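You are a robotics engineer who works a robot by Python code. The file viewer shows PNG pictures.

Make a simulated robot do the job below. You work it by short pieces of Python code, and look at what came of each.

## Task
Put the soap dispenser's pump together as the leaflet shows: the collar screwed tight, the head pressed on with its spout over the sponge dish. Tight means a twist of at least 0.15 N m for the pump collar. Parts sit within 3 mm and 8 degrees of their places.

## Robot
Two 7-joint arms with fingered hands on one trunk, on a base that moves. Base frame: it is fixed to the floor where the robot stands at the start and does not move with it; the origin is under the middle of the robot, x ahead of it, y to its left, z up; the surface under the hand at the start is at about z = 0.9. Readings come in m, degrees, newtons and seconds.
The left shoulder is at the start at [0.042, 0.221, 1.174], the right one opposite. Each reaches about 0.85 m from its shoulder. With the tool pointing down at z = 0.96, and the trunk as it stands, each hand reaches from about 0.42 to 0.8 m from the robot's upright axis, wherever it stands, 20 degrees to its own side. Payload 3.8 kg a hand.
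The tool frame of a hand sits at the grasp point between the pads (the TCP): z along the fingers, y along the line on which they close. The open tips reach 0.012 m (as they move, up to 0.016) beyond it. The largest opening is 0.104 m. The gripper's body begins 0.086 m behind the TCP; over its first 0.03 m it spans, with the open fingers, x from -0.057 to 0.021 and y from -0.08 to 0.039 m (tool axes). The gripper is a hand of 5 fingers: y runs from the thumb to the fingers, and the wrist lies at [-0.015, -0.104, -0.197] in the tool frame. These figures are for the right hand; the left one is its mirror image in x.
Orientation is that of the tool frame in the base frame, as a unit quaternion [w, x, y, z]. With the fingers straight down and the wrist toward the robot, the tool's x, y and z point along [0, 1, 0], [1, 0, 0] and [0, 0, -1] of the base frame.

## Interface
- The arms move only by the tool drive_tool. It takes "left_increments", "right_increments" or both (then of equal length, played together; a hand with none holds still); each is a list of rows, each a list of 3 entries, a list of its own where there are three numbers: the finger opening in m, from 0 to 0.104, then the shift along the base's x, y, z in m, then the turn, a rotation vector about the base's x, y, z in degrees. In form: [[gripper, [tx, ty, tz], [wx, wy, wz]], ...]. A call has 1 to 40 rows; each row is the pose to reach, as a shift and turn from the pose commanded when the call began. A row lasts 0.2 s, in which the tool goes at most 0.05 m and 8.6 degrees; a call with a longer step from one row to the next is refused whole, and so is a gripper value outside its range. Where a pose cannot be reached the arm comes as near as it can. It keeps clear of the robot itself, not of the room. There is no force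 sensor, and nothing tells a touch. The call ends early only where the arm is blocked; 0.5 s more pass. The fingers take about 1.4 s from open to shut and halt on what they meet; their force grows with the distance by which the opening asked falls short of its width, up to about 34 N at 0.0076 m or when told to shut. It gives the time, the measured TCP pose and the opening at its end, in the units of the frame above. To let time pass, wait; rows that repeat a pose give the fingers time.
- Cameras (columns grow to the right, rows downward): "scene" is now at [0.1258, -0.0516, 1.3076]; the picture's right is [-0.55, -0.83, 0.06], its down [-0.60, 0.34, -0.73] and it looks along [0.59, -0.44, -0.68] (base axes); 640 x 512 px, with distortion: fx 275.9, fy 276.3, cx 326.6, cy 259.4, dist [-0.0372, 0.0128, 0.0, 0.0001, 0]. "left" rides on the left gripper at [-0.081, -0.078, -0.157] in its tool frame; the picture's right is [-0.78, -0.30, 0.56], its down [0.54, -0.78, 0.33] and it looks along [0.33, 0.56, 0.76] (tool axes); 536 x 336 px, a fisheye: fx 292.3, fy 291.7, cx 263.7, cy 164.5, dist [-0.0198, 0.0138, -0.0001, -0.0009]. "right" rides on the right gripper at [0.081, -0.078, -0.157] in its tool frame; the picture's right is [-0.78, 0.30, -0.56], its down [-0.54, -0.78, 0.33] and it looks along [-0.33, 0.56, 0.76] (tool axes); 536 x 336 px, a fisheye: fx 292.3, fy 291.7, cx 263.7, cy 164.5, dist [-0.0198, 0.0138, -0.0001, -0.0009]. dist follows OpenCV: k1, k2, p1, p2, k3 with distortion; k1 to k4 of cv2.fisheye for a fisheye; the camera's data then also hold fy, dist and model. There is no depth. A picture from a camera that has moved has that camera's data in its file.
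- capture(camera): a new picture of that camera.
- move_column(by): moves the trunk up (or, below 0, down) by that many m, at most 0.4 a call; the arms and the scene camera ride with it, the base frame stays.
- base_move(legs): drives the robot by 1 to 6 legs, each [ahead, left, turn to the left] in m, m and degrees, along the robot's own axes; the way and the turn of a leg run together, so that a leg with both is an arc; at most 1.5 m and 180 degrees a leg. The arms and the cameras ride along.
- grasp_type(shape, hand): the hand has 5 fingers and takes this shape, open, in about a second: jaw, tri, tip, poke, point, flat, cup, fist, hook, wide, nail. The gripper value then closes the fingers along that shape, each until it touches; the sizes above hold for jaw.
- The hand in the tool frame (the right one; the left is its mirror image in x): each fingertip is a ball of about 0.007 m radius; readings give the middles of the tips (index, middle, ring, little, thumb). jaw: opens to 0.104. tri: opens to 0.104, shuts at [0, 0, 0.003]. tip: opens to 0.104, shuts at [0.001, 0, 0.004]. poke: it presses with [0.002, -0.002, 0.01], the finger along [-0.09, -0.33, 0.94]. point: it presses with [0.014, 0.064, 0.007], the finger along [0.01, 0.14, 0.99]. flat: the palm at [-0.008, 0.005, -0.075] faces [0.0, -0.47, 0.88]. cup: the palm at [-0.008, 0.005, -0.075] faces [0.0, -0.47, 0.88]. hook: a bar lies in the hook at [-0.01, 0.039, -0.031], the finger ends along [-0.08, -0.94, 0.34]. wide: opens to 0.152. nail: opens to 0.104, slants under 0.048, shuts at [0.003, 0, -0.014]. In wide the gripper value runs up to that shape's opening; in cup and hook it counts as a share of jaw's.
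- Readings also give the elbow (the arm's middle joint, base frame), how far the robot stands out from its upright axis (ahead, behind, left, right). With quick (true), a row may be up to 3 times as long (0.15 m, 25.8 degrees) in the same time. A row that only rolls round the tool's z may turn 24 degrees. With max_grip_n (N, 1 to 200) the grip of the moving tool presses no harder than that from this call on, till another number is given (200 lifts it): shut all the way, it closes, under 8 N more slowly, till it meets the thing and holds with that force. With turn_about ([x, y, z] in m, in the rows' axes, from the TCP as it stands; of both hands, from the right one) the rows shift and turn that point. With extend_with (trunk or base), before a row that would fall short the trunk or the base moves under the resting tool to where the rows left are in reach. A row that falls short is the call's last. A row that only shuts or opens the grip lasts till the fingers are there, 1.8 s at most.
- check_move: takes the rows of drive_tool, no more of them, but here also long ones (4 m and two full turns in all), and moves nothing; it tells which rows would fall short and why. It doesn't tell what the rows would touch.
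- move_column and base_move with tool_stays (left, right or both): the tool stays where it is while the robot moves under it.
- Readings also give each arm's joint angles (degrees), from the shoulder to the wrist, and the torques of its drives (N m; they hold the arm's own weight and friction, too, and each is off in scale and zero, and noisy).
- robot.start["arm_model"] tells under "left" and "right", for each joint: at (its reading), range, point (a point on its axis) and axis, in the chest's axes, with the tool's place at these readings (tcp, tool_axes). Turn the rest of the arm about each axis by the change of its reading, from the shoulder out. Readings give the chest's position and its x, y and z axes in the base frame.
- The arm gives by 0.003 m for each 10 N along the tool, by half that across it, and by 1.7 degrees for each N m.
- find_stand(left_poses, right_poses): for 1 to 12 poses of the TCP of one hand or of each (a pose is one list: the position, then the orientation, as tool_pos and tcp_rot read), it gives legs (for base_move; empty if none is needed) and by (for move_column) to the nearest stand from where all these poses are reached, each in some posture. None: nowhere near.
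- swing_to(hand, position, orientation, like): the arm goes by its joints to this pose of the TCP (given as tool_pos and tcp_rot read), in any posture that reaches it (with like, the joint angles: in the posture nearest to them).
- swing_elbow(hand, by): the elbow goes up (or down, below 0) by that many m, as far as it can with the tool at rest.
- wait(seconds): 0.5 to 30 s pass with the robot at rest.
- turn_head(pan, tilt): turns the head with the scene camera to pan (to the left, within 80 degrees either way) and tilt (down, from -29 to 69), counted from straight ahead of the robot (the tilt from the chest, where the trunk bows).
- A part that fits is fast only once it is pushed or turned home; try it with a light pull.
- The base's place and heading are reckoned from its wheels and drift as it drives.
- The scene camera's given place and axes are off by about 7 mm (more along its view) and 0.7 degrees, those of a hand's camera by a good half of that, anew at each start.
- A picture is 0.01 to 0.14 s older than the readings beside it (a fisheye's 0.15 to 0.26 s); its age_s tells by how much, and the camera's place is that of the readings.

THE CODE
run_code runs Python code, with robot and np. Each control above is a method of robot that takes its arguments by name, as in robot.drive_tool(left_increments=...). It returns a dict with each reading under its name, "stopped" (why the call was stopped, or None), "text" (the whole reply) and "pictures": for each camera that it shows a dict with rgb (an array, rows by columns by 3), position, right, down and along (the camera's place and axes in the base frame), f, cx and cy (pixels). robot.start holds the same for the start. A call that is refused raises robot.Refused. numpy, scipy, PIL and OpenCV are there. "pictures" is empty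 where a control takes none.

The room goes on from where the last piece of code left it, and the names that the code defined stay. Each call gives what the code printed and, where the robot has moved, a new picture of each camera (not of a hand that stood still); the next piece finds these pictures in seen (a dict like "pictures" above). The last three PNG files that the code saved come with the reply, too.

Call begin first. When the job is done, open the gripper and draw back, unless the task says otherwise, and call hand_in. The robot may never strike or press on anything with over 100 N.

Request:
begin()

```text
The code runs in /workdir/runs/start0.
time_s: 0.0
left_tool_pos: [0.4926, -0.0645, 1.2253]
left_tcp_rot: [0.001, 0.707, 0.707, -0.001]
left_grip_width: 0.1032
left_shape: jaw
left_fingertips: [[-0.0059, 0.0582, 0.0028], [0.0113, 0.0587, 0.0033], [0.0272, 0.0594, -0.0004], [0.0429, 0.0567, -0.0195], [0.0002, -0.0591, 0.0019]]
left_joint angles: [106.0, 3.9, -57.4, 82.6, 56.1, -112.9, 63.6]
left_joint torques: [13.71, 1.25, 5.79, 1.45, -0.42, 0.29, 0.1]
left_elbow: [0.3276, 0.216, 1.2389]
right_tool_pos: [0.3338, -0.5094, 1.2046]
right_tcp_rot: [0.0, 0.707, 0.708, -0.001]
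right_grip_width: 0.1032
right_shape: jaw
right_fingertips: [[0.0058, 0.0575, 0.0034], [-0.0105, 0.0592, 0.0043], [-0.0282, 0.059, -0.0003], [-0.0426, 0.0563, -0.0188], [0.0002, -0.0589, 0.0023]]
right_joint angles: [9.5, 74.2, 55.7, 105.5, 82.2, -113.1, 2.5]
right_joint torques: [6.12, 19.24, 6.63, 1.7, 0.03, 0.64, 0.05]
right_elbow: [0.0628, -0.5102, 1.119]
trunk travel left (down, up): [-0.25, 0.206]
robot x, y, heading: [-0.0038, 0.0014, -0.3]
stands out: [0.569, 0.316, 0.295, 0.572]
chest position: [0.0028, 0.0006, 1.1777]
chest axes: [[0.9936, 0.0, -0.113], [0.0, 1.0, 0.0001], [0.113, -0.0001, 0.9936]]
head pan, tilt: [-33.6, 37.7]
at 0 s; pictures: scene, right, left
```

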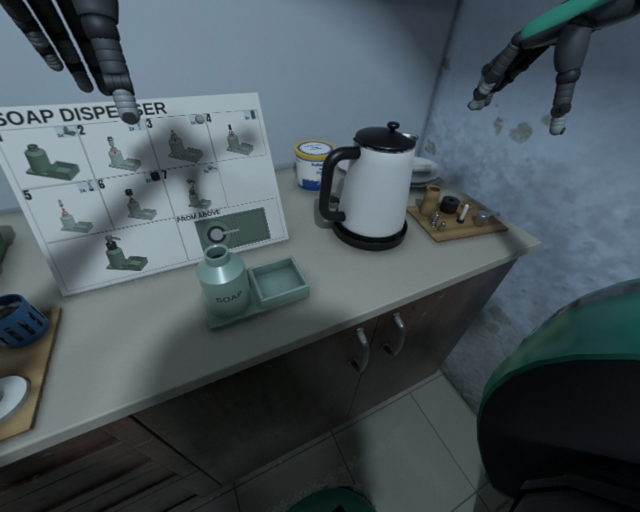

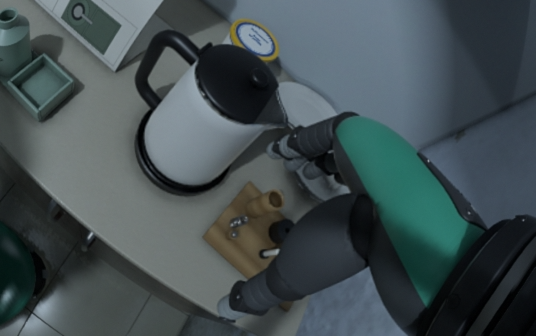

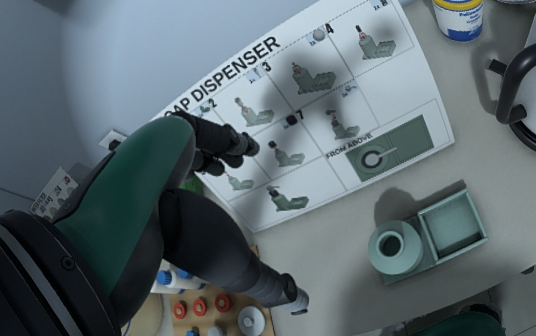

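```python
import numpy as np, cv2
from PIL import Image
print(robot.start.keys())
print(robot.start['arm_model'])
for k,p in robot.start['pictures'].items():
    print(k,{a:b for a,b in p.items() if a!='rgb'})
def crop(p,box,s,name):
    im=Image.fromarray(p['rgb'] if isinstance(p,dict) else p).crop(box)
    im=im.resize((int(im.width*s),int(im.height*s)),Image.BICUBIC); im.save(name)
P=robot.start['pictures']
crop(P['scene'],(0,80,320,340),4,'a.png')
crop(P['scene'],(390,160,540,260),7,'b.png')
crop(P['left'],(160,0,470,250),4,'c.png')
```

```text
dict_keys(['stopped', 'text', 'time_s', 'left_tool_pos', 'left_tcp_rot', 'left_grip_width', 'left_shape', 'left_fingertips', 'left_joint angles', 'left_joint torques', 'left_elbow', 'right_tool_pos', 'right_tcp_rot', 'right_grip_width', 'right_shape', 'right_fingertips', 'right_joint angles', 'right_joint torques', 'right_elbow', 'trunk travel left (down, up)', 'robot x, y, heading', 'stands out', 'chest position', 'chest axes', 'head pan, tilt', 'pictures', 'arm_model'])
{'left': {'at': [106.05, 3.9, -57.4, 82.63, 56.11, -112.93, 63.63], 'range': [[-66.0, 170.0], [-23.0, 147.0], [-147.0, 147.0], [2.0, 144.0], [-164.0, 164.0], [-115.0, 115.0], [-172.0, 172.0]], 'point': [[0.0397, 0.1523, 0.0002], [0.0397, 0.2213, 0.0002], [0.1237, 0.2272, 0.0244], [0.3169, 0.2163, 0.0966], [0.3485, 0.1349, 0.1619], [0.3552, -0.0491, 0.2878], [0.393, -0.049, 0.2479]], 'axis': [[0.0, -1.0, 0.0001], [-0.2766, 0.0001, 0.961], [-0.9588, -0.068, -0.276], [0.2682, -0.5376, -0.7994], [-0.0297, 0.8248, -0.5646], [-0.6497, -0.4452, -0.6161], [-0.688, -0.0004, 0.7258]], 'slides': [False, False, False, False, False, False, False], 'tcp': [0.4812, -0.064, 0.1036], 'tool_axes': [[-0.0011, 1.0, -0.0005], [0.9936, 0.0012, 0.1127], [0.1127, -0.0004, -0.9936]]},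 'right': {'at': [9.54, 74.18, 55.7, 105.51, 82.18, -113.12, 2.51], 'range': [[-66.0, 170.0], [-23.0, 147.0], [-147.0, 147.0], [2.0, 144.0], [-164.0, 164.0], [-115.0, 115.0], [-172.0, 172.0]], 'point': [[0.0397, -0.1519, 0.0003], [0.0397, -0.2209, 0.0003], [0.0437, -0.3052, -0.0233], [0.0655, -0.5086, -0.0523], [0.1117, -0.5335, 0.0433], [0.2001, -0.5245, 0.2479], [0.2379, -0.5245, 0.208]], 'axis': [[0.0, -1.0, 0.0001], [-0.9861, 0.0, -0.166], [0.0452, -0.9621, -0.2688], [-0.9047, -0.1536, 0.3975], [0.3962, 0.0403, 0.9173], [0.0324, -0.999, 0.0299], [0.6883, 0.0006, -0.7255]], 'slides': [False, False, False, False, False, False, False], 'tcp': [0.3261, -0.5094, 0.0637], 'tool_axes': [[-0.0007, 1.0, 0.0002], [0.9936, 0.0007, 0.1131], [0.1131, 0.0003, -0.9936]]}}
scene {'position': array([ 0.1258, -0.0516,  1.3076]), 'right': array([-0.5498, -0.833 ,  0.0624]), 'down': array([-0.5954,  0.3384, -0.7287]), 'along': array([ 0.5859, -0.4378, -0.682 ]), 'f': 275.9, 'cx': 326.6, 'cy': 259.4, 'fy': 276.3, 'dist': array([-0.0372,  0.0128,  0.    ,  0.0001,  0.    ]), 'model': 'radial', 'age_s': 0.094}
right {'position': array([ 0.2558, -0.4285,  1.3613]), 'right': array([ 0.2969, -0.7767,  0.5555]), 'down': array([-0.7765, -0.5349, -0.3329]), 'along': array([ 0.5557, -0.3325, -0.762 ]), 'f': 292.3, 'cx': 263.7, 'cy': 164.5, 'fy': 291.7, 'dist': array([-0.0198,  0.0138, -0.0001, -0.0009]), 'model': 'fisheye', 'age_s': 0.222}
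left {'position': array([ 0.4164, -0.1457,  1.3834]), 'right': array([-0.295 , -0.7763, -0.5571]), 'down': array([-0.7769,  0.5343, -0.333 ]), 'along': array([ 0.5561,  0.3346, -0.7607]), 'f': 292.3, 'cx': 263.7, 'cy': 164.5, 'fy': 291.7, 'dist': array([-0.0198,  0.0138, -0.0001, -0.0009]), 'model': 'fisheye', 'age_s': 0.199}
at 0 s; pictures: a.png, b.png, c.png
```

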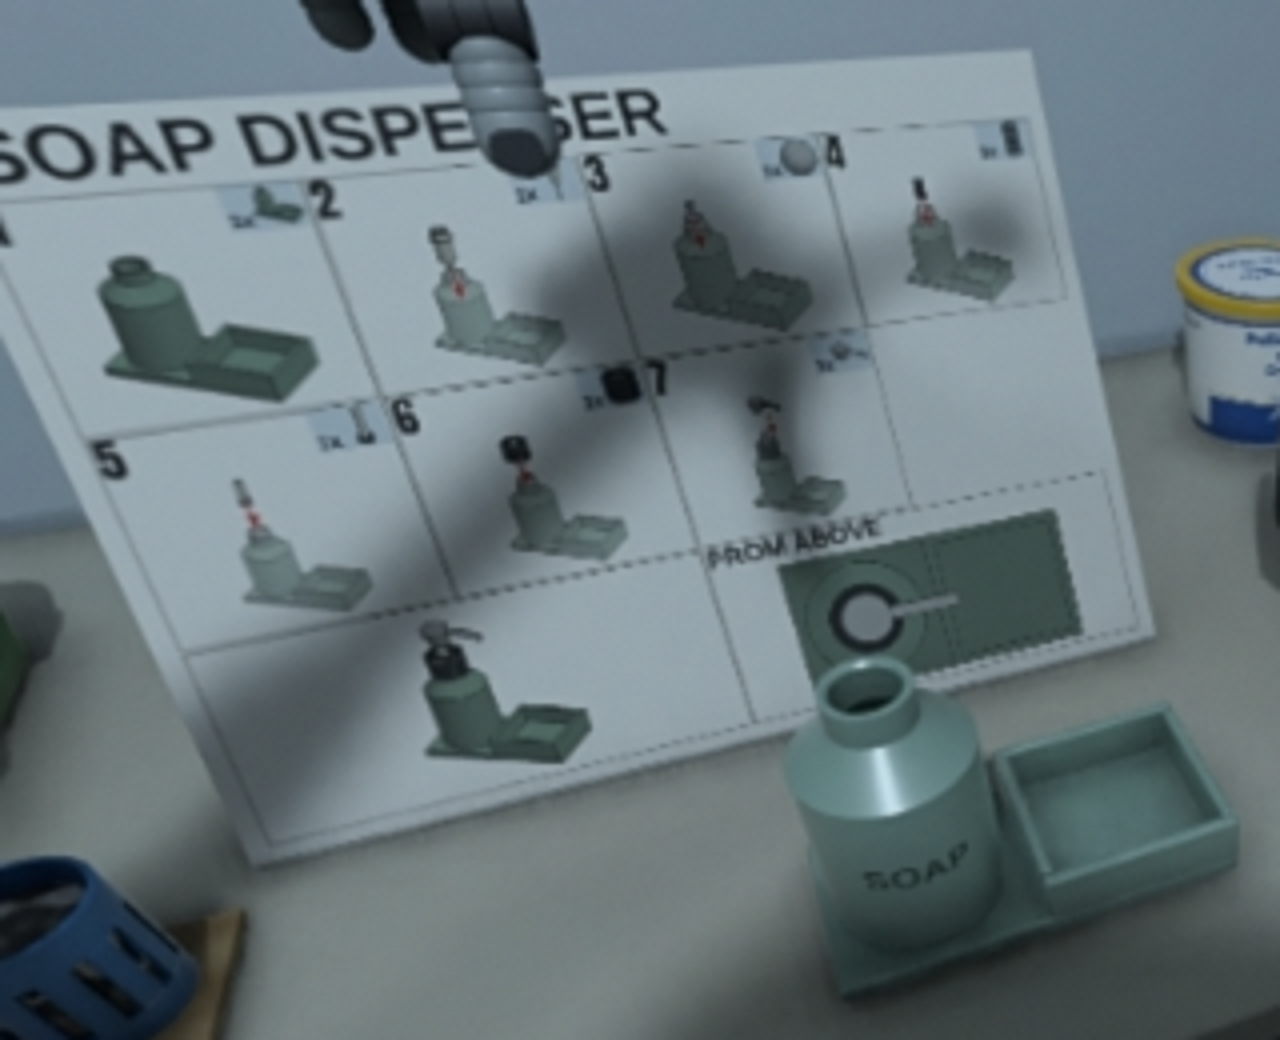

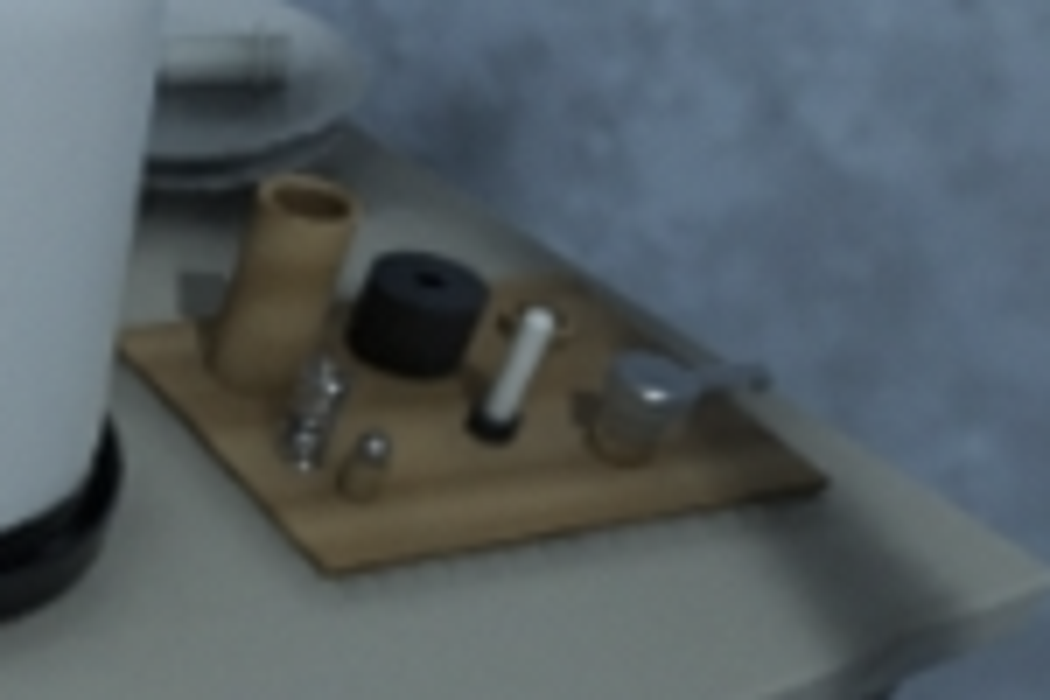

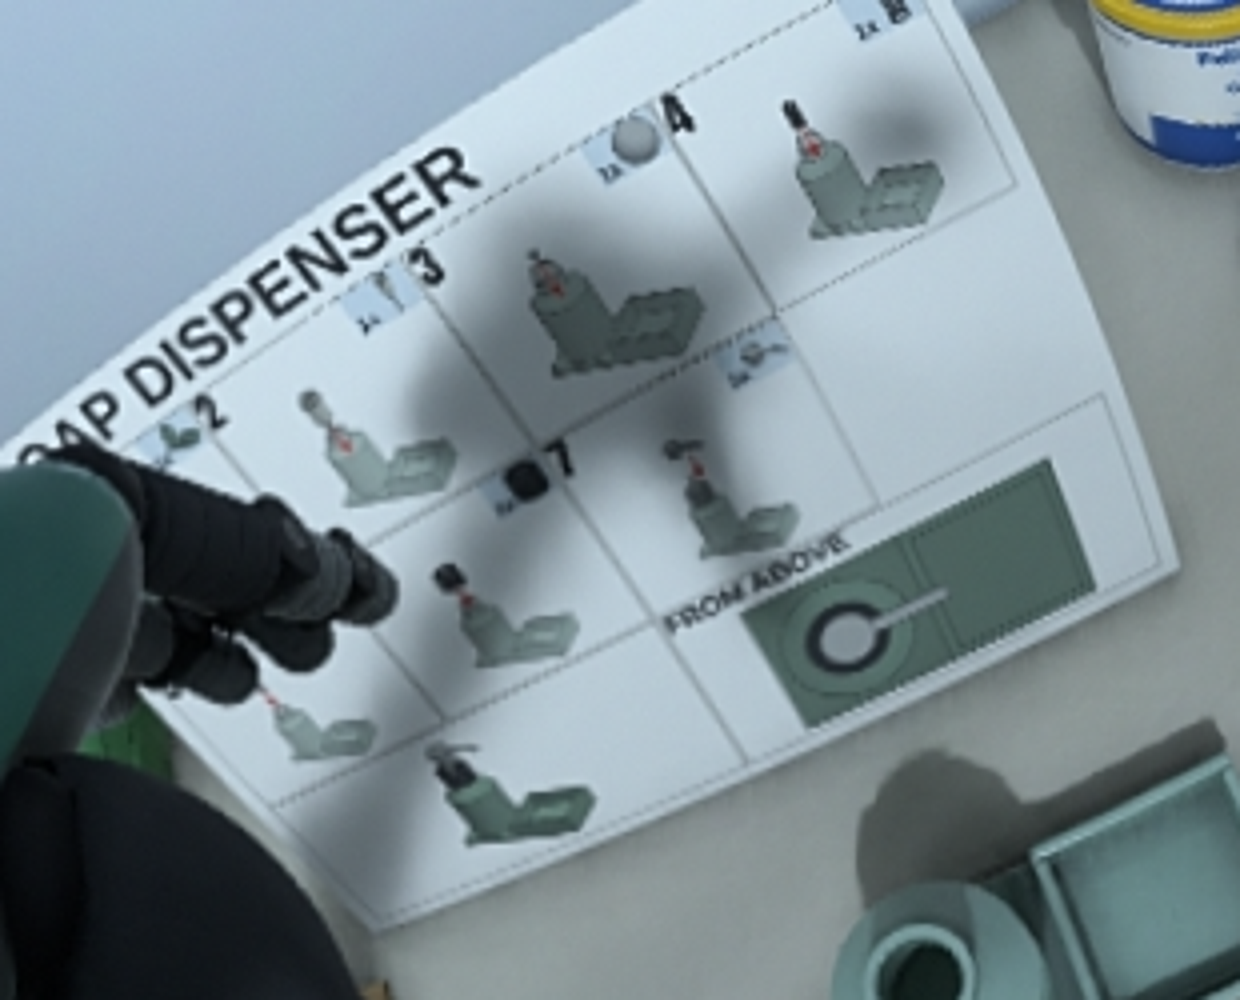

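```python
from scipy.spatial.transform import Rotation as Rot
def ray(p,u,v):
    K=np.array([[p['f'],0,p['cx']],[0,p['fy'],p['cy']],[0,0,1.]])
    pt=np.array([[[u,v]]],float)
    if p['model']=='fisheye':
        x,y=cv2.fisheye.undistortPoints(pt,K,np.array(p['dist'],float))[0,0]
    else:
        x,y=cv2.undistortPoints(pt,K,np.array(p['dist'],float))[0,0]
    d=x*np.array(p['right'])+y*np.array(p['down'])+np.array(p['along'])
    return d/np.linalg.norm(d)
def onz(p,u,v,z):
    d=ray(p,u,v); o=np.array(p['position']); return o+d*(z-o[2])/d[2]
def proj(p,X):
    X=np.atleast_2d(np.array(X,float))-np.array(p['position'])
    c=np.stack([X@p['right'],X@p['down'],X@p['along']],1)
    if p['model']=='fisheye':
        r=np.hypot(c[:,0],c[:,1]); th=np.arctan2(r,c[:,2]); k=p['dist']
        td=th*(1+k[0]*th**2+k[1]*th**4+k[2]*th**6+k[3]*th**8)
        s=td/np.maximum(r,1e-9)
        out=np.stack([p['f']*c[:,0]*s+p['cx'],p['fy']*c[:,1]*s+p['cy']],1)
    else:
        K=np.array([[p['f'],0,p['cx']],[0,p['fy'],p['cy']],[0,0,1.]])
        out=cv2.projectPoints(c,np.zeros(3),np.zeros(3),K,np.array(p['dist'],float))[0][:,0]
    return out if len(out)>1 else out[0]
def tri(obs):
    A=np.zeros((3,3));b=np.zeros(3)
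    for p,u,v in obs:
        d=ray(p,u,v);M=np.eye(3)-np.outer(d,d);A+=M;b+=M@p['position']
    X=np.linalg.solve(A,b)
    return X,[np.round(proj(p,X)-[u,v],1).tolist() for p,u,v in obs]
np.set_printoptions(precision=4,suppress=True)
print('bottle mouth',tri([(P['scene'],217,251.5),(P['left'],389.5,243)]))
print('dish corner',tri([(P['scene'],292,257),(P['left'],466.5,190),(P['right'],45,54)]))
print('stand top',tri([(P['scene'],434,188.5),(P['right'],275,199)]))
print('board corner',tri([(P['scene'],437,242),(P['right'],203,236)]))
print('board corner',tri([(P['scene'],407,209),(P['right'],250,181)]))
print('leaflet corner',tri([(P['scene'],289,239),(P['left'],455,143),(P['right'],115,71)]))
r=robot.turn_head(pan=20,tilt=40); s1=robot.capture(camera='scene')['pictures']['scene']
Image.fromarray(s1['rgb']).resize((1280,1024),Image.BICUBIC).save('a.png')
r=robot.turn_head(pan=-50,tilt=35); s2=robot.capture(camera='scene')['pictures']['scene']
Image.fromarray(s2['rgb']).resize((1280,1024),Image.BICUBIC).save('b.png')
crop(P['right'],(180,60,380,330),4,'c.png')
```

```text
bottle mouth (array([ 0.4783, -0.1026,  1.013 ]), [[1.3, -0.1], [-1.4, 0.4]])
dish corner (array([ 0.467 , -0.2142,  0.9855]), [[-6.0, -10.8], [-0.6, 18.4], [8.1, 7.3]])
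stand top (array([ 0.4833, -0.6327,  0.9876]), [[0.0, 0.0], [-0.0, -0.0]])
board corner (array([ 0.3911, -0.5702,  0.9087]), [[-0.9, -0.6], [-0.2, 1.4]])
board corner (array([ 0.5319, -0.6123,  0.9082]), [[-0.8, -0.8], [-0.4, 1.6]])
leaflet corner (array([ 0.5794, -0.276 ,  0.8978]), [[-0.1, 0.1], [0.3, 1.1], [0.9, -0.6]])
at 3 s; pictures: scene, a.png, b.png, c.png
```

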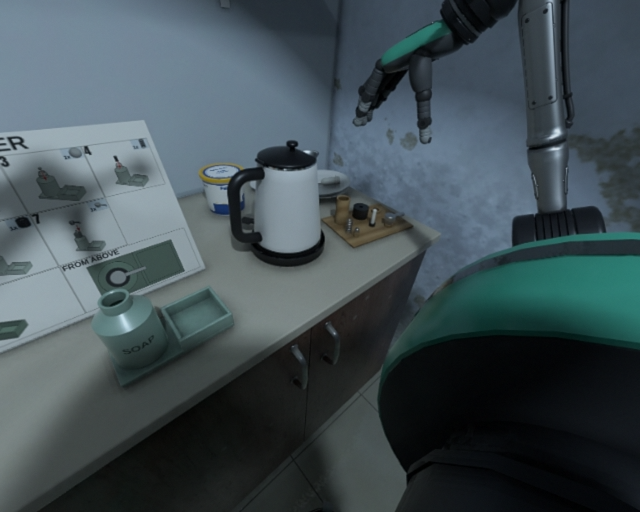

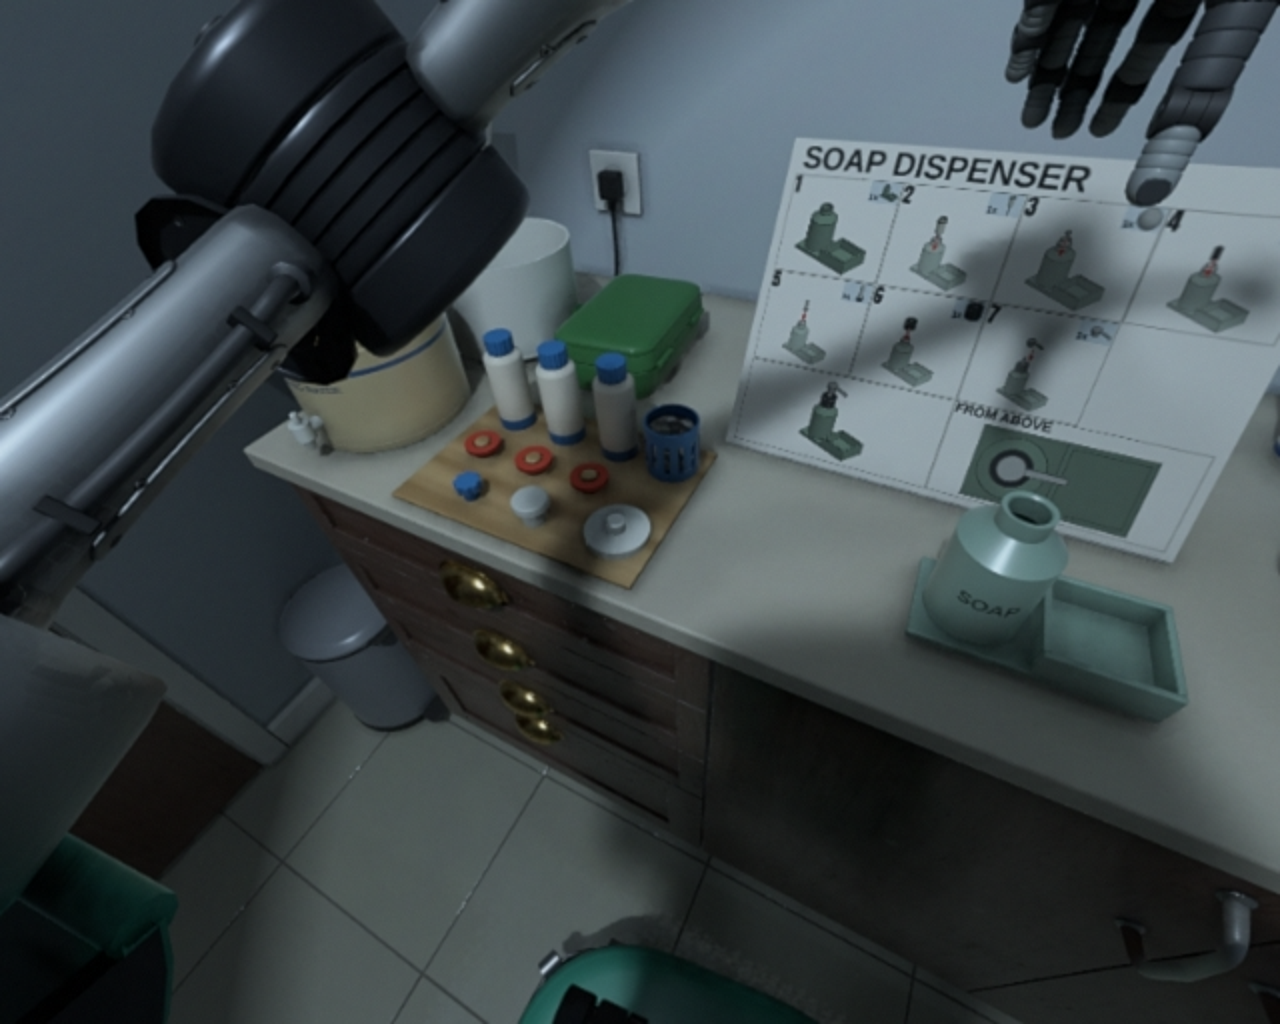

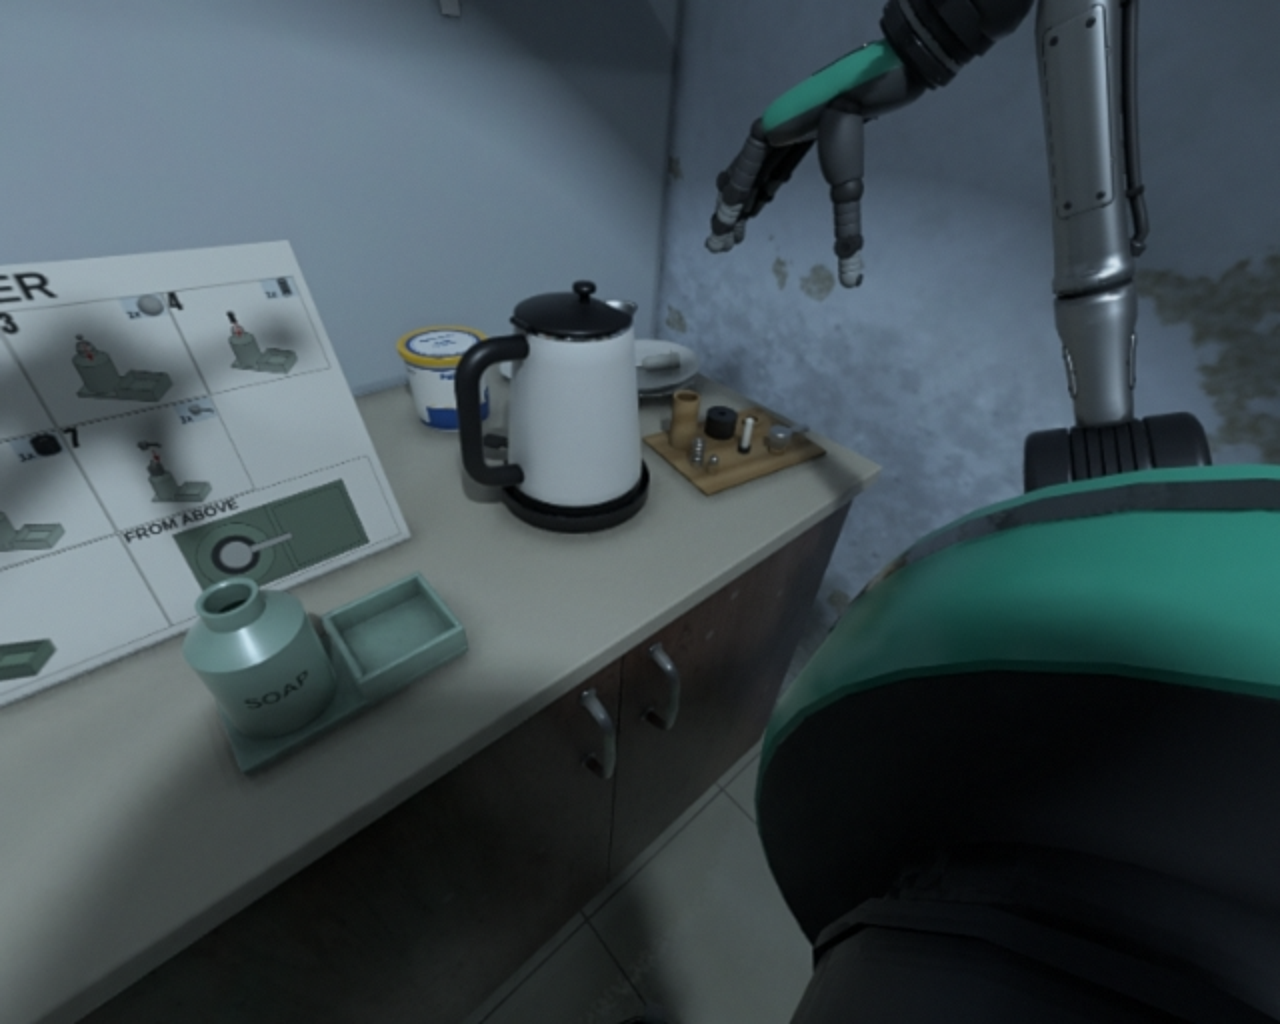

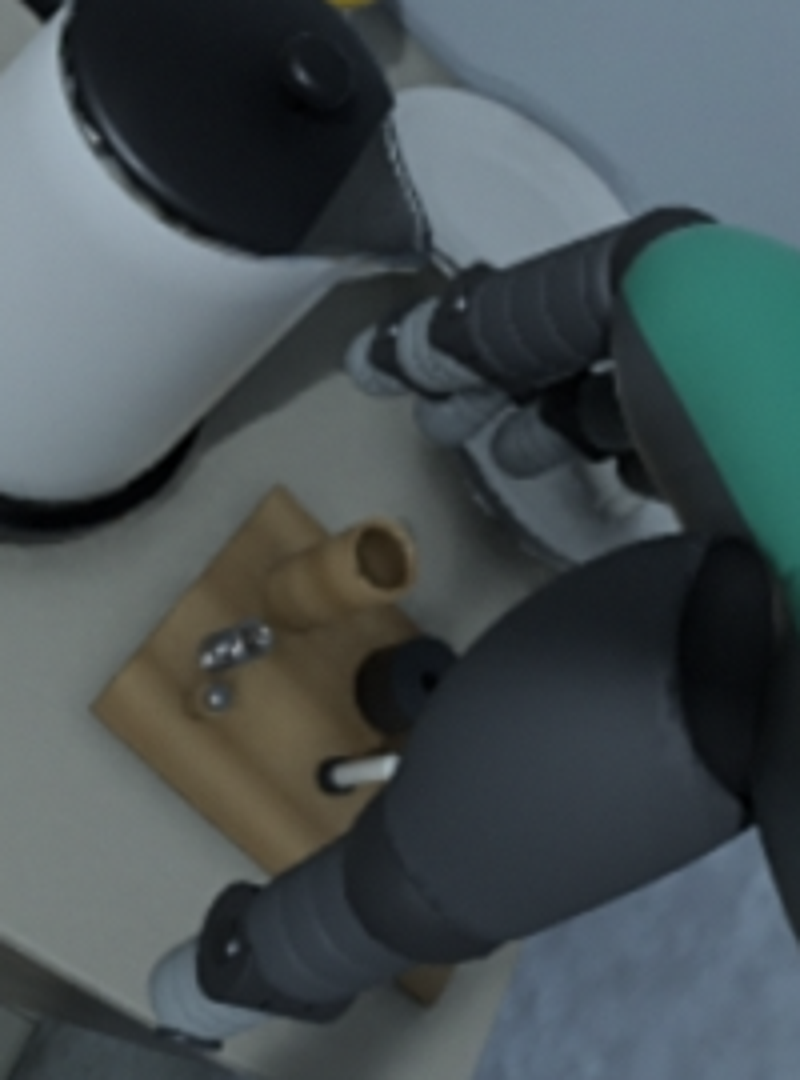

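```python
def cap(c): return robot.capture(camera=c)['pictures'][c]
def sv(p,name,s=2,box=None):
    im=Image.fromarray(p['rgb'])
    if box: im=im.crop(box)
    im.resize((int(im.width*s),int(im.height*s)),Image.BICUBIC).save(name)
robot.turn_head(pan=-30,tilt=-5); s3=cap('scene'); sv(s3,'a.png',1.6)
robot.turn_head(pan=-80,tilt=15); s4=cap('scene'); sv(s4,'b.png',1.6)
robot.turn_head(pan=-45,tilt=25); s5=cap('scene'); sv(s5,'c.png',6,(270,190,450,320))
for uv in [(440,234),(350,187)]: print(onz(s2,*uv,0.9))
```

```text
[ 0.2585 -0.8141  0.9   ]
[ 0.6197 -0.8618  0.9   ]
at 8 s; pictures: scene, a.png, b.png, c.png
```

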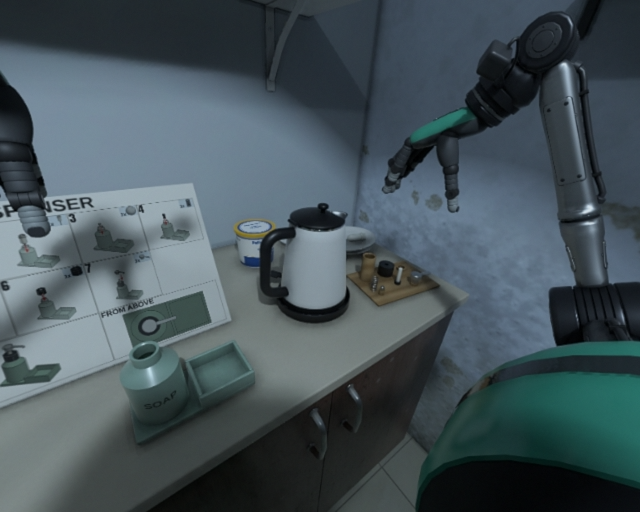

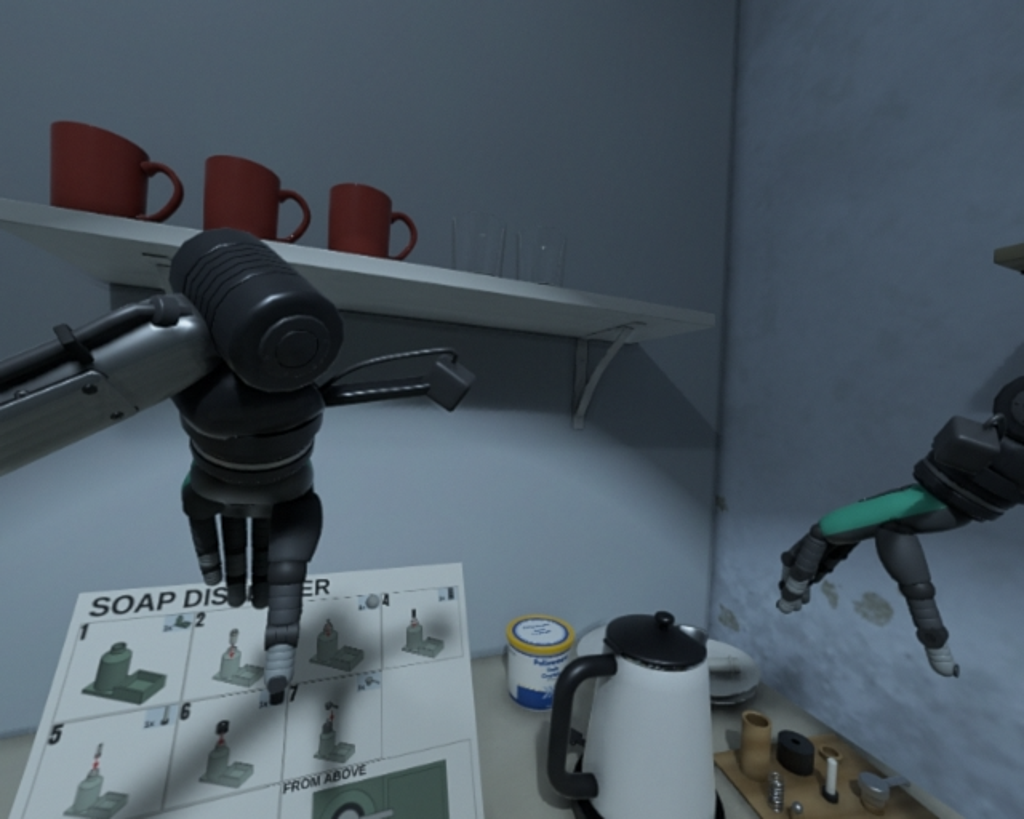

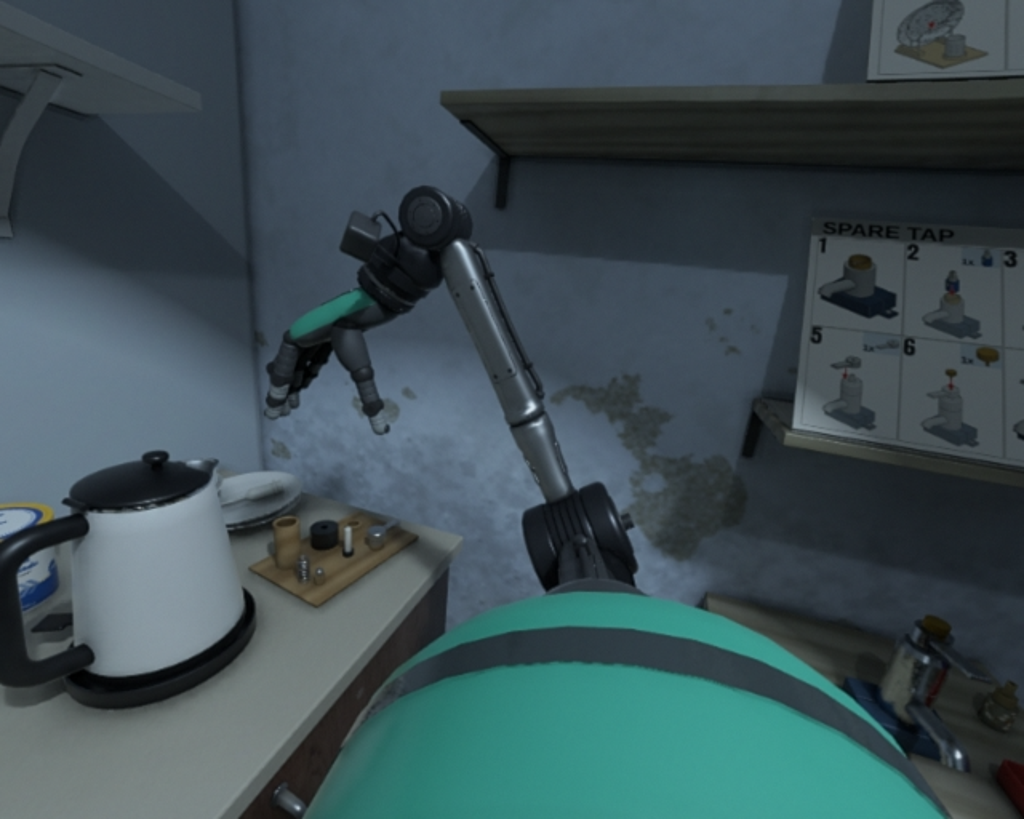

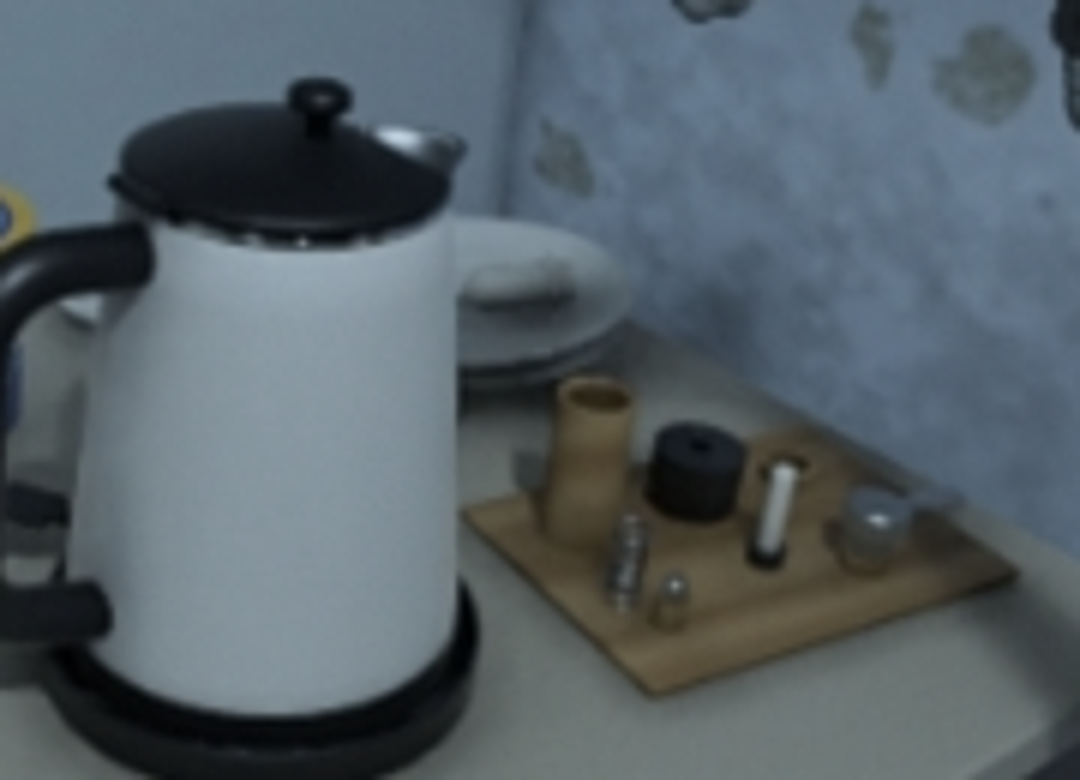

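```python
print('front edge',[onz(P['scene'],*uv,0.9) for uv in [(0,456),(130,411),(320,333),(541,243)]], onz(s1,123,226,0.9))
print('back edge',[onz(s2,*uv,0.9) for uv in [(180,197),(200,193)]],[onz(s1,*uv,0.9) for uv in [(355,146),(375,151)]],onz(P['scene'],0,212,0.9),onz(P['scene'],285,169,0.9))
for nm,uv in dict(shelf_front_right=(714/1.6,318/1.6),shelf_back_right=(648/1.6,343/1.6),shelf_left_back=(110/1.6,285/1.6),shelf_front_left=(0,205/1.6),corner=(716/1.6,500/1.6)).items(): print(nm,s3['position'],ray(s3,*uv))
for nm,uv in dict(rs_front=(441/1.6,100/1.6),rs_back=(500/1.6,155/1.6),corner=(260/1.6,400/1.6),low=(755/1.6,400/1.6),lowfront=(785/1.6,437/1.6),table=(705/1.6,597/1.6)).items(): print(nm,s4['position'],ray(s4,*uv))
print('kettle knob',tri([(P['scene'],394,125),(P['right'],258,77),(s5,323.5,206.5)]))
print('kettle spout',tri([(P['scene'],418,137),(P['right'],287,125),(s5,347,214.5)]))
print('ball',tri([(P['scene'],443.4,224),(P['right'],234,234),(s5,382.6,288)]))
print('collar hole',tri([(P['scene'],451.3,199.7),(P['right'],287.5,230),(s5,386.8,264)]))
print('piston base',tri([(P['scene'],460.3,220),(P['right'],263.5,254),(s5,397.7,282.5)]))
```

```text
front edge [array([0.3847, 0.2074, 0.9   ]), array([0.3598, 0.0773, 0.9   ]), array([ 0.3301, -0.2036,  0.9   ]), array([ 0.2551, -0.8255,  0.9   ])] [0.448  0.6913 0.9   ]
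back edge [array([ 0.9177, -0.3897,  0.9   ]), array([ 0.9038, -0.4476,  0.9   ])] [array([1.0171, 0.2641, 0.9   ]), array([0.998 , 0.1918, 0.9   ])] [1.0065 0.2828 0.9   ] [ 0.9059 -0.433   0.9   ]
shelf_front_right [ 0.1394 -0.0481  1.3801] [ 0.5909 -0.7791  0.2096]
shelf_back_right [ 0.1394 -0.0481  1.3801] [ 0.6947 -0.7015  0.1588]
shelf_left_back [ 0.1394 -0.0481  1.3801] [0.9558 0.2428 0.1657]
shelf_front_left [ 0.1394 -0.0481  1.3801] [0.9041 0.349  0.2465]
corner [ 0.1394 -0.0481  1.3801] [ 0.5762 -0.8009 -0.1627]
rs_front [ 0.0708 -0.0999  1.353 ] [ 0.3472 -0.8832  0.3152]
rs_back [ 0.0708 -0.0999  1.353 ] [ 0.2408 -0.9392  0.2448]
corner [ 0.0708 -0.0999  1.353 ] [ 0.6273 -0.7318 -0.2665]
low [ 0.0708 -0.0999  1.353 ] [-0.3323 -0.9289 -0.1635]
lowfront [ 0.0708 -0.0999  1.353 ] [-0.3921 -0.893  -0.221 ]
table [ 0.0708 -0.0999  1.353 ] [-0.2884 -0.7901 -0.5409]
kettle knob (array([ 0.5171, -0.4776,  1.1413]), [[-0.6, 2.1], [0.1, -1.1], [0.8, -1.3]])
kettle spout (array([ 0.5083, -0.5472,  1.1129]), [[-0.8, 1.6], [-0.4, 0.4], [0.4, -1.6]])
ball (array([ 0.4147, -0.6129,  0.9273]), [[-1.0, 0.9], [-0.4, 1.4], [-0.1, -1.4]])
collar hole (array([ 0.4664, -0.703 ,  0.9429]), [[-0.7, 0.9], [-0.3, 0.9], [-0.1, -1.2]])
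piston base (array([ 0.4125, -0.6865,  0.9152]), [[-0.8, 1.2], [-0.3, 1.1], [-0.2, -1.5]])
at 8 s; pictures: none, as the robot has not moved
```

```python
R0=np.array([[0,1,0],[1,0,0],[0,0,-1.]]).T  # columns: tool x,y,z in base
def q2R(q): return Rot.from_quat([q[1],q[2],q[3],q[0]]).as_matrix()
def R2q(R):
    q=Rot.from_matrix(R).as_quat(); return [float(q[3]),float(q[0]),float(q[1]),float(q[2])]
def Rz(a): return Rot.from_euler('z',a,degrees=True).as_matrix()
def Rx(a): return Rot.from_euler('x',a,degrees=True).as_matrix()
def Ry(a): return Rot.from_euler('y',a,degrees=True).as_matrix()
def Rv(v): return Rot.from_rotvec(np.array(v,float),degrees=True).as_matrix()
def rv(R): return Rot.from_matrix(R).as_rotvec(degrees=True)
last=robot.start
cmd={h:dict(p=np.array(last[h+'_tool_pos']),R=q2R(last[h+'_tcp_rot']),g=0.104) for h in('left','right')}
def sync(r,hands=('left','right')):
    global last
    last=r
    for h in hands:
        cmd[h]['p']=np.array(r[h+'_tool_pos']);cmd[h]['R']=q2R(r[h+'_tcp_rot'])
def mkrows(h,wps,v=0.03,w=6.):
    p0,Rr0,g0=cmd[h]['p'],cmd[h]['R'],cmd[h]['g']
    p,R,g=p0,Rr0,g0; rows=[]
    for wp in wps:
        p1=p if wp[0] is None else np.array(wp[0],float)
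        R1=R if len(wp)<2 or wp[1] is None else wp[1]
        g1=g if len(wp)<3 or wp[2] is None else wp[2]
        d=rv(R1@R.T)
        n=max(1,int(np.ceil(max(np.linalg.norm(p1-p)/v,np.linalg.norm(d)/w)-1e-9)))
        for i in range(1,n+1):
            t=i/n
            rows.append((g+(g1-g)*t,p+(p1-p)*t,Rv(d*t)@R))
        p,R,g=p1,R1,g1
    return rows
def inc(h,rows):
    return [[float(g),(p-cmd[h]['p']).tolist(),rv(R@cmd[h]['R'].T).tolist()] for g,p,R in rows]
def show(r,h):
    pe=np.array(r[h+'_tool_pos'])-cmd[h]['p']; re=rv(q2R(r[h+'_tcp_rot'])@cmd[h]['R'].T)
    print(h,'t',r['time_s'],'pos',r[h+'_tool_pos'],'err mm',np.round(pe*1000,1),'rot err',np.round(re,1),'grip',r[h+'_grip_width'],'q',r[h+'_joint angles'],'stopped:',r['stopped'])
def go(h,wps,v=0.03,w=6.,quiet=False,**kw):
    global last
    rows=mkrows(h,wps,v,w)
    while rows:
        # keep turns under 150 deg per call
        n=min(40,len(rows))
        for i in range(n):
            if np.linalg.norm(rv(rows[i][2]@cmd[h]['R'].T))>150: n=i;break
        ch,rows=rows[:n],rows[n:]
        r=robot.drive_tool(**{h+'_increments':inc(h,ch)},**kw); last=r
        cmd[h]['g']=ch[-1][0]
        if r['stopped']:
            print('STOPPED',r['stopped']);print(r['text'][:600]); print('wanted',ch[-1][1]); sync(r,(h,)); break
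        cmd[h]['p'],cmd[h]['R']=ch[-1][1],ch[-1][2]
    if not quiet: show(r,h)
    return r
def chk(h,wps):
    rows=mkrows(h,wps,10,170)
    r=robot.check_move(**{h+'_increments':inc(h,rows)}); print(r['text']); return r
chk('right',[([0.5,-0.66,1.2],Rz(-30)@R0),([0.66,-0.72,1.1],),([0.66,-0.72,0.95],)])
chk('right',[([0.45,-0.3,1.25],Rz(30)@R0),([0.478,-0.1,1.15],),([0.478,-0.1,1.03],)])
print(robot.find_stand(right_poses=[[0.66,-0.72,0.95]+R2q(Rz(-30)@R0),[0.478,-0.1,1.03]+R2q(Rz(30)@R0),[0.41,-0.61,0.93]+R2q(R0)])['text'])
```

```text
right hand would fall short: row 2, 3 (row 2: the arm is stretched; short by 0.126 m and 0.0 degrees; no clear posture reaches the last pose from here; it does with the base 0.071 m ahead and -0.071 to the left and the trunk moved by -0.15; with extend_with the robot looks for a place from which the rows are in reach)
right fingertips at the last pose, as now bent (base frame): [[0.714, -0.744, 0.947], [0.706, -0.759, 0.946], [0.697, -0.774, 0.95], [0.688, -0.786, 0.969], [0.609, -0.691, 0.948]]
every row is in reach
right fingertips at the last pose, as now bent (base frame): [[0.526, -0.066, 1.027], [0.535, -0.08, 1.026], [0.543, -0.095, 1.03], [0.549, -0.109, 1.049], [0.427, -0.13, 1.028]]
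legs: [[0.0, -0.225, 0.0], [0.0, 0.0, 30.0]]
by: 0.0
at 8 s; pictures: scene
```

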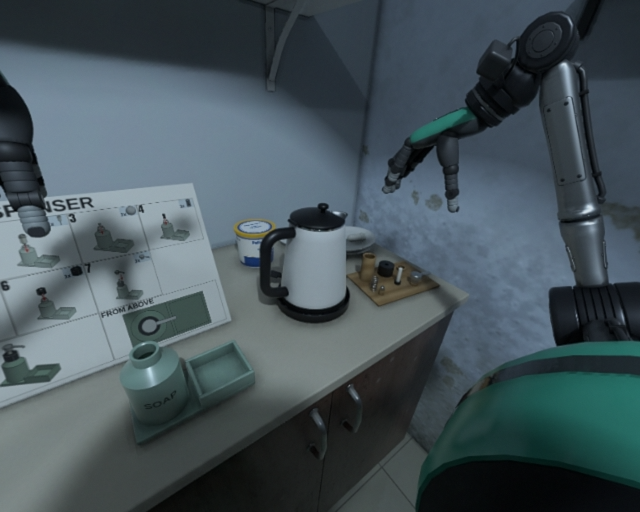

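```python
r=go('right',[([0.50,-0.68,1.19],Rz(-30)@R0)])
print(r['pictures'].keys(), r['right_elbow'], r['chest position'])
a1=cap('right'); sv(a1,'a.png',2.5)
```

```text
right t 10.1 pos [0.5018, -0.6815, 1.1895] err mm [ 1.8 -1.5 -0.5] rot err [0.1 0.2 0. ] grip 0.104 q [-25.6, 116.8, 36.9, 45.0, 103.4, -70.1, 2.7] stopped: None
dict_keys([]) [0.1407, -0.4751, 1.2876] [0.0028, -0.0012, 1.1784]
at 10 s; pictures: scene, right, a.png
```

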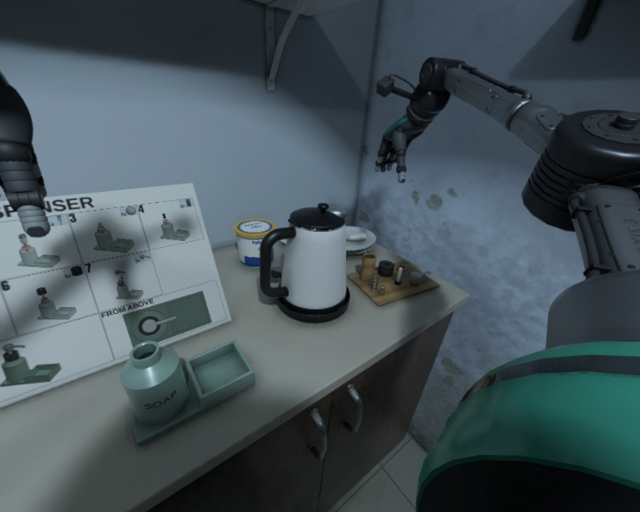

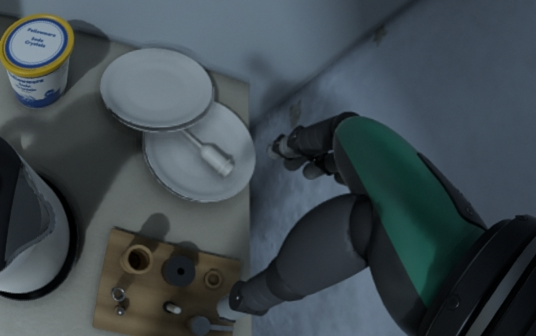

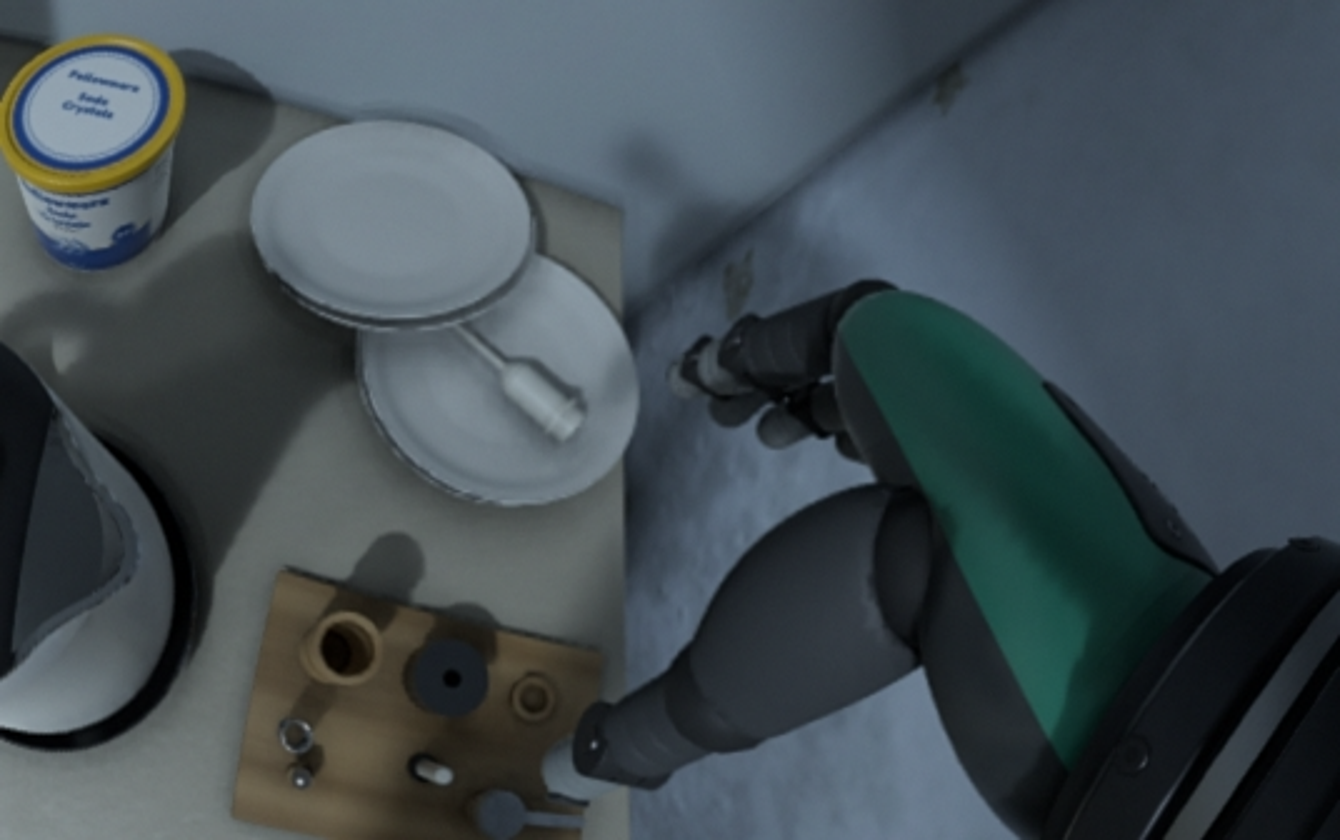

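```python
sv(a1,'a.png',6,(90,40,270,210))
r=go('right',[([0.42,-0.72,1.17],Rz(-5)@R0)])
a2=cap('right'); sv(a2,'b.png',2.5)
```

```text
right t 11.7 pos [0.4222, -0.7189, 1.17] err mm [2.2 1.1 0. ] rot err [ 0.2 -0.4  0.2] grip 0.104 q [-20.5, 106.6, 41.6, 38.0, 111.1, -79.7, -35.9] stopped: None
at 12 s; pictures: scene, right, a.png, b.png
```

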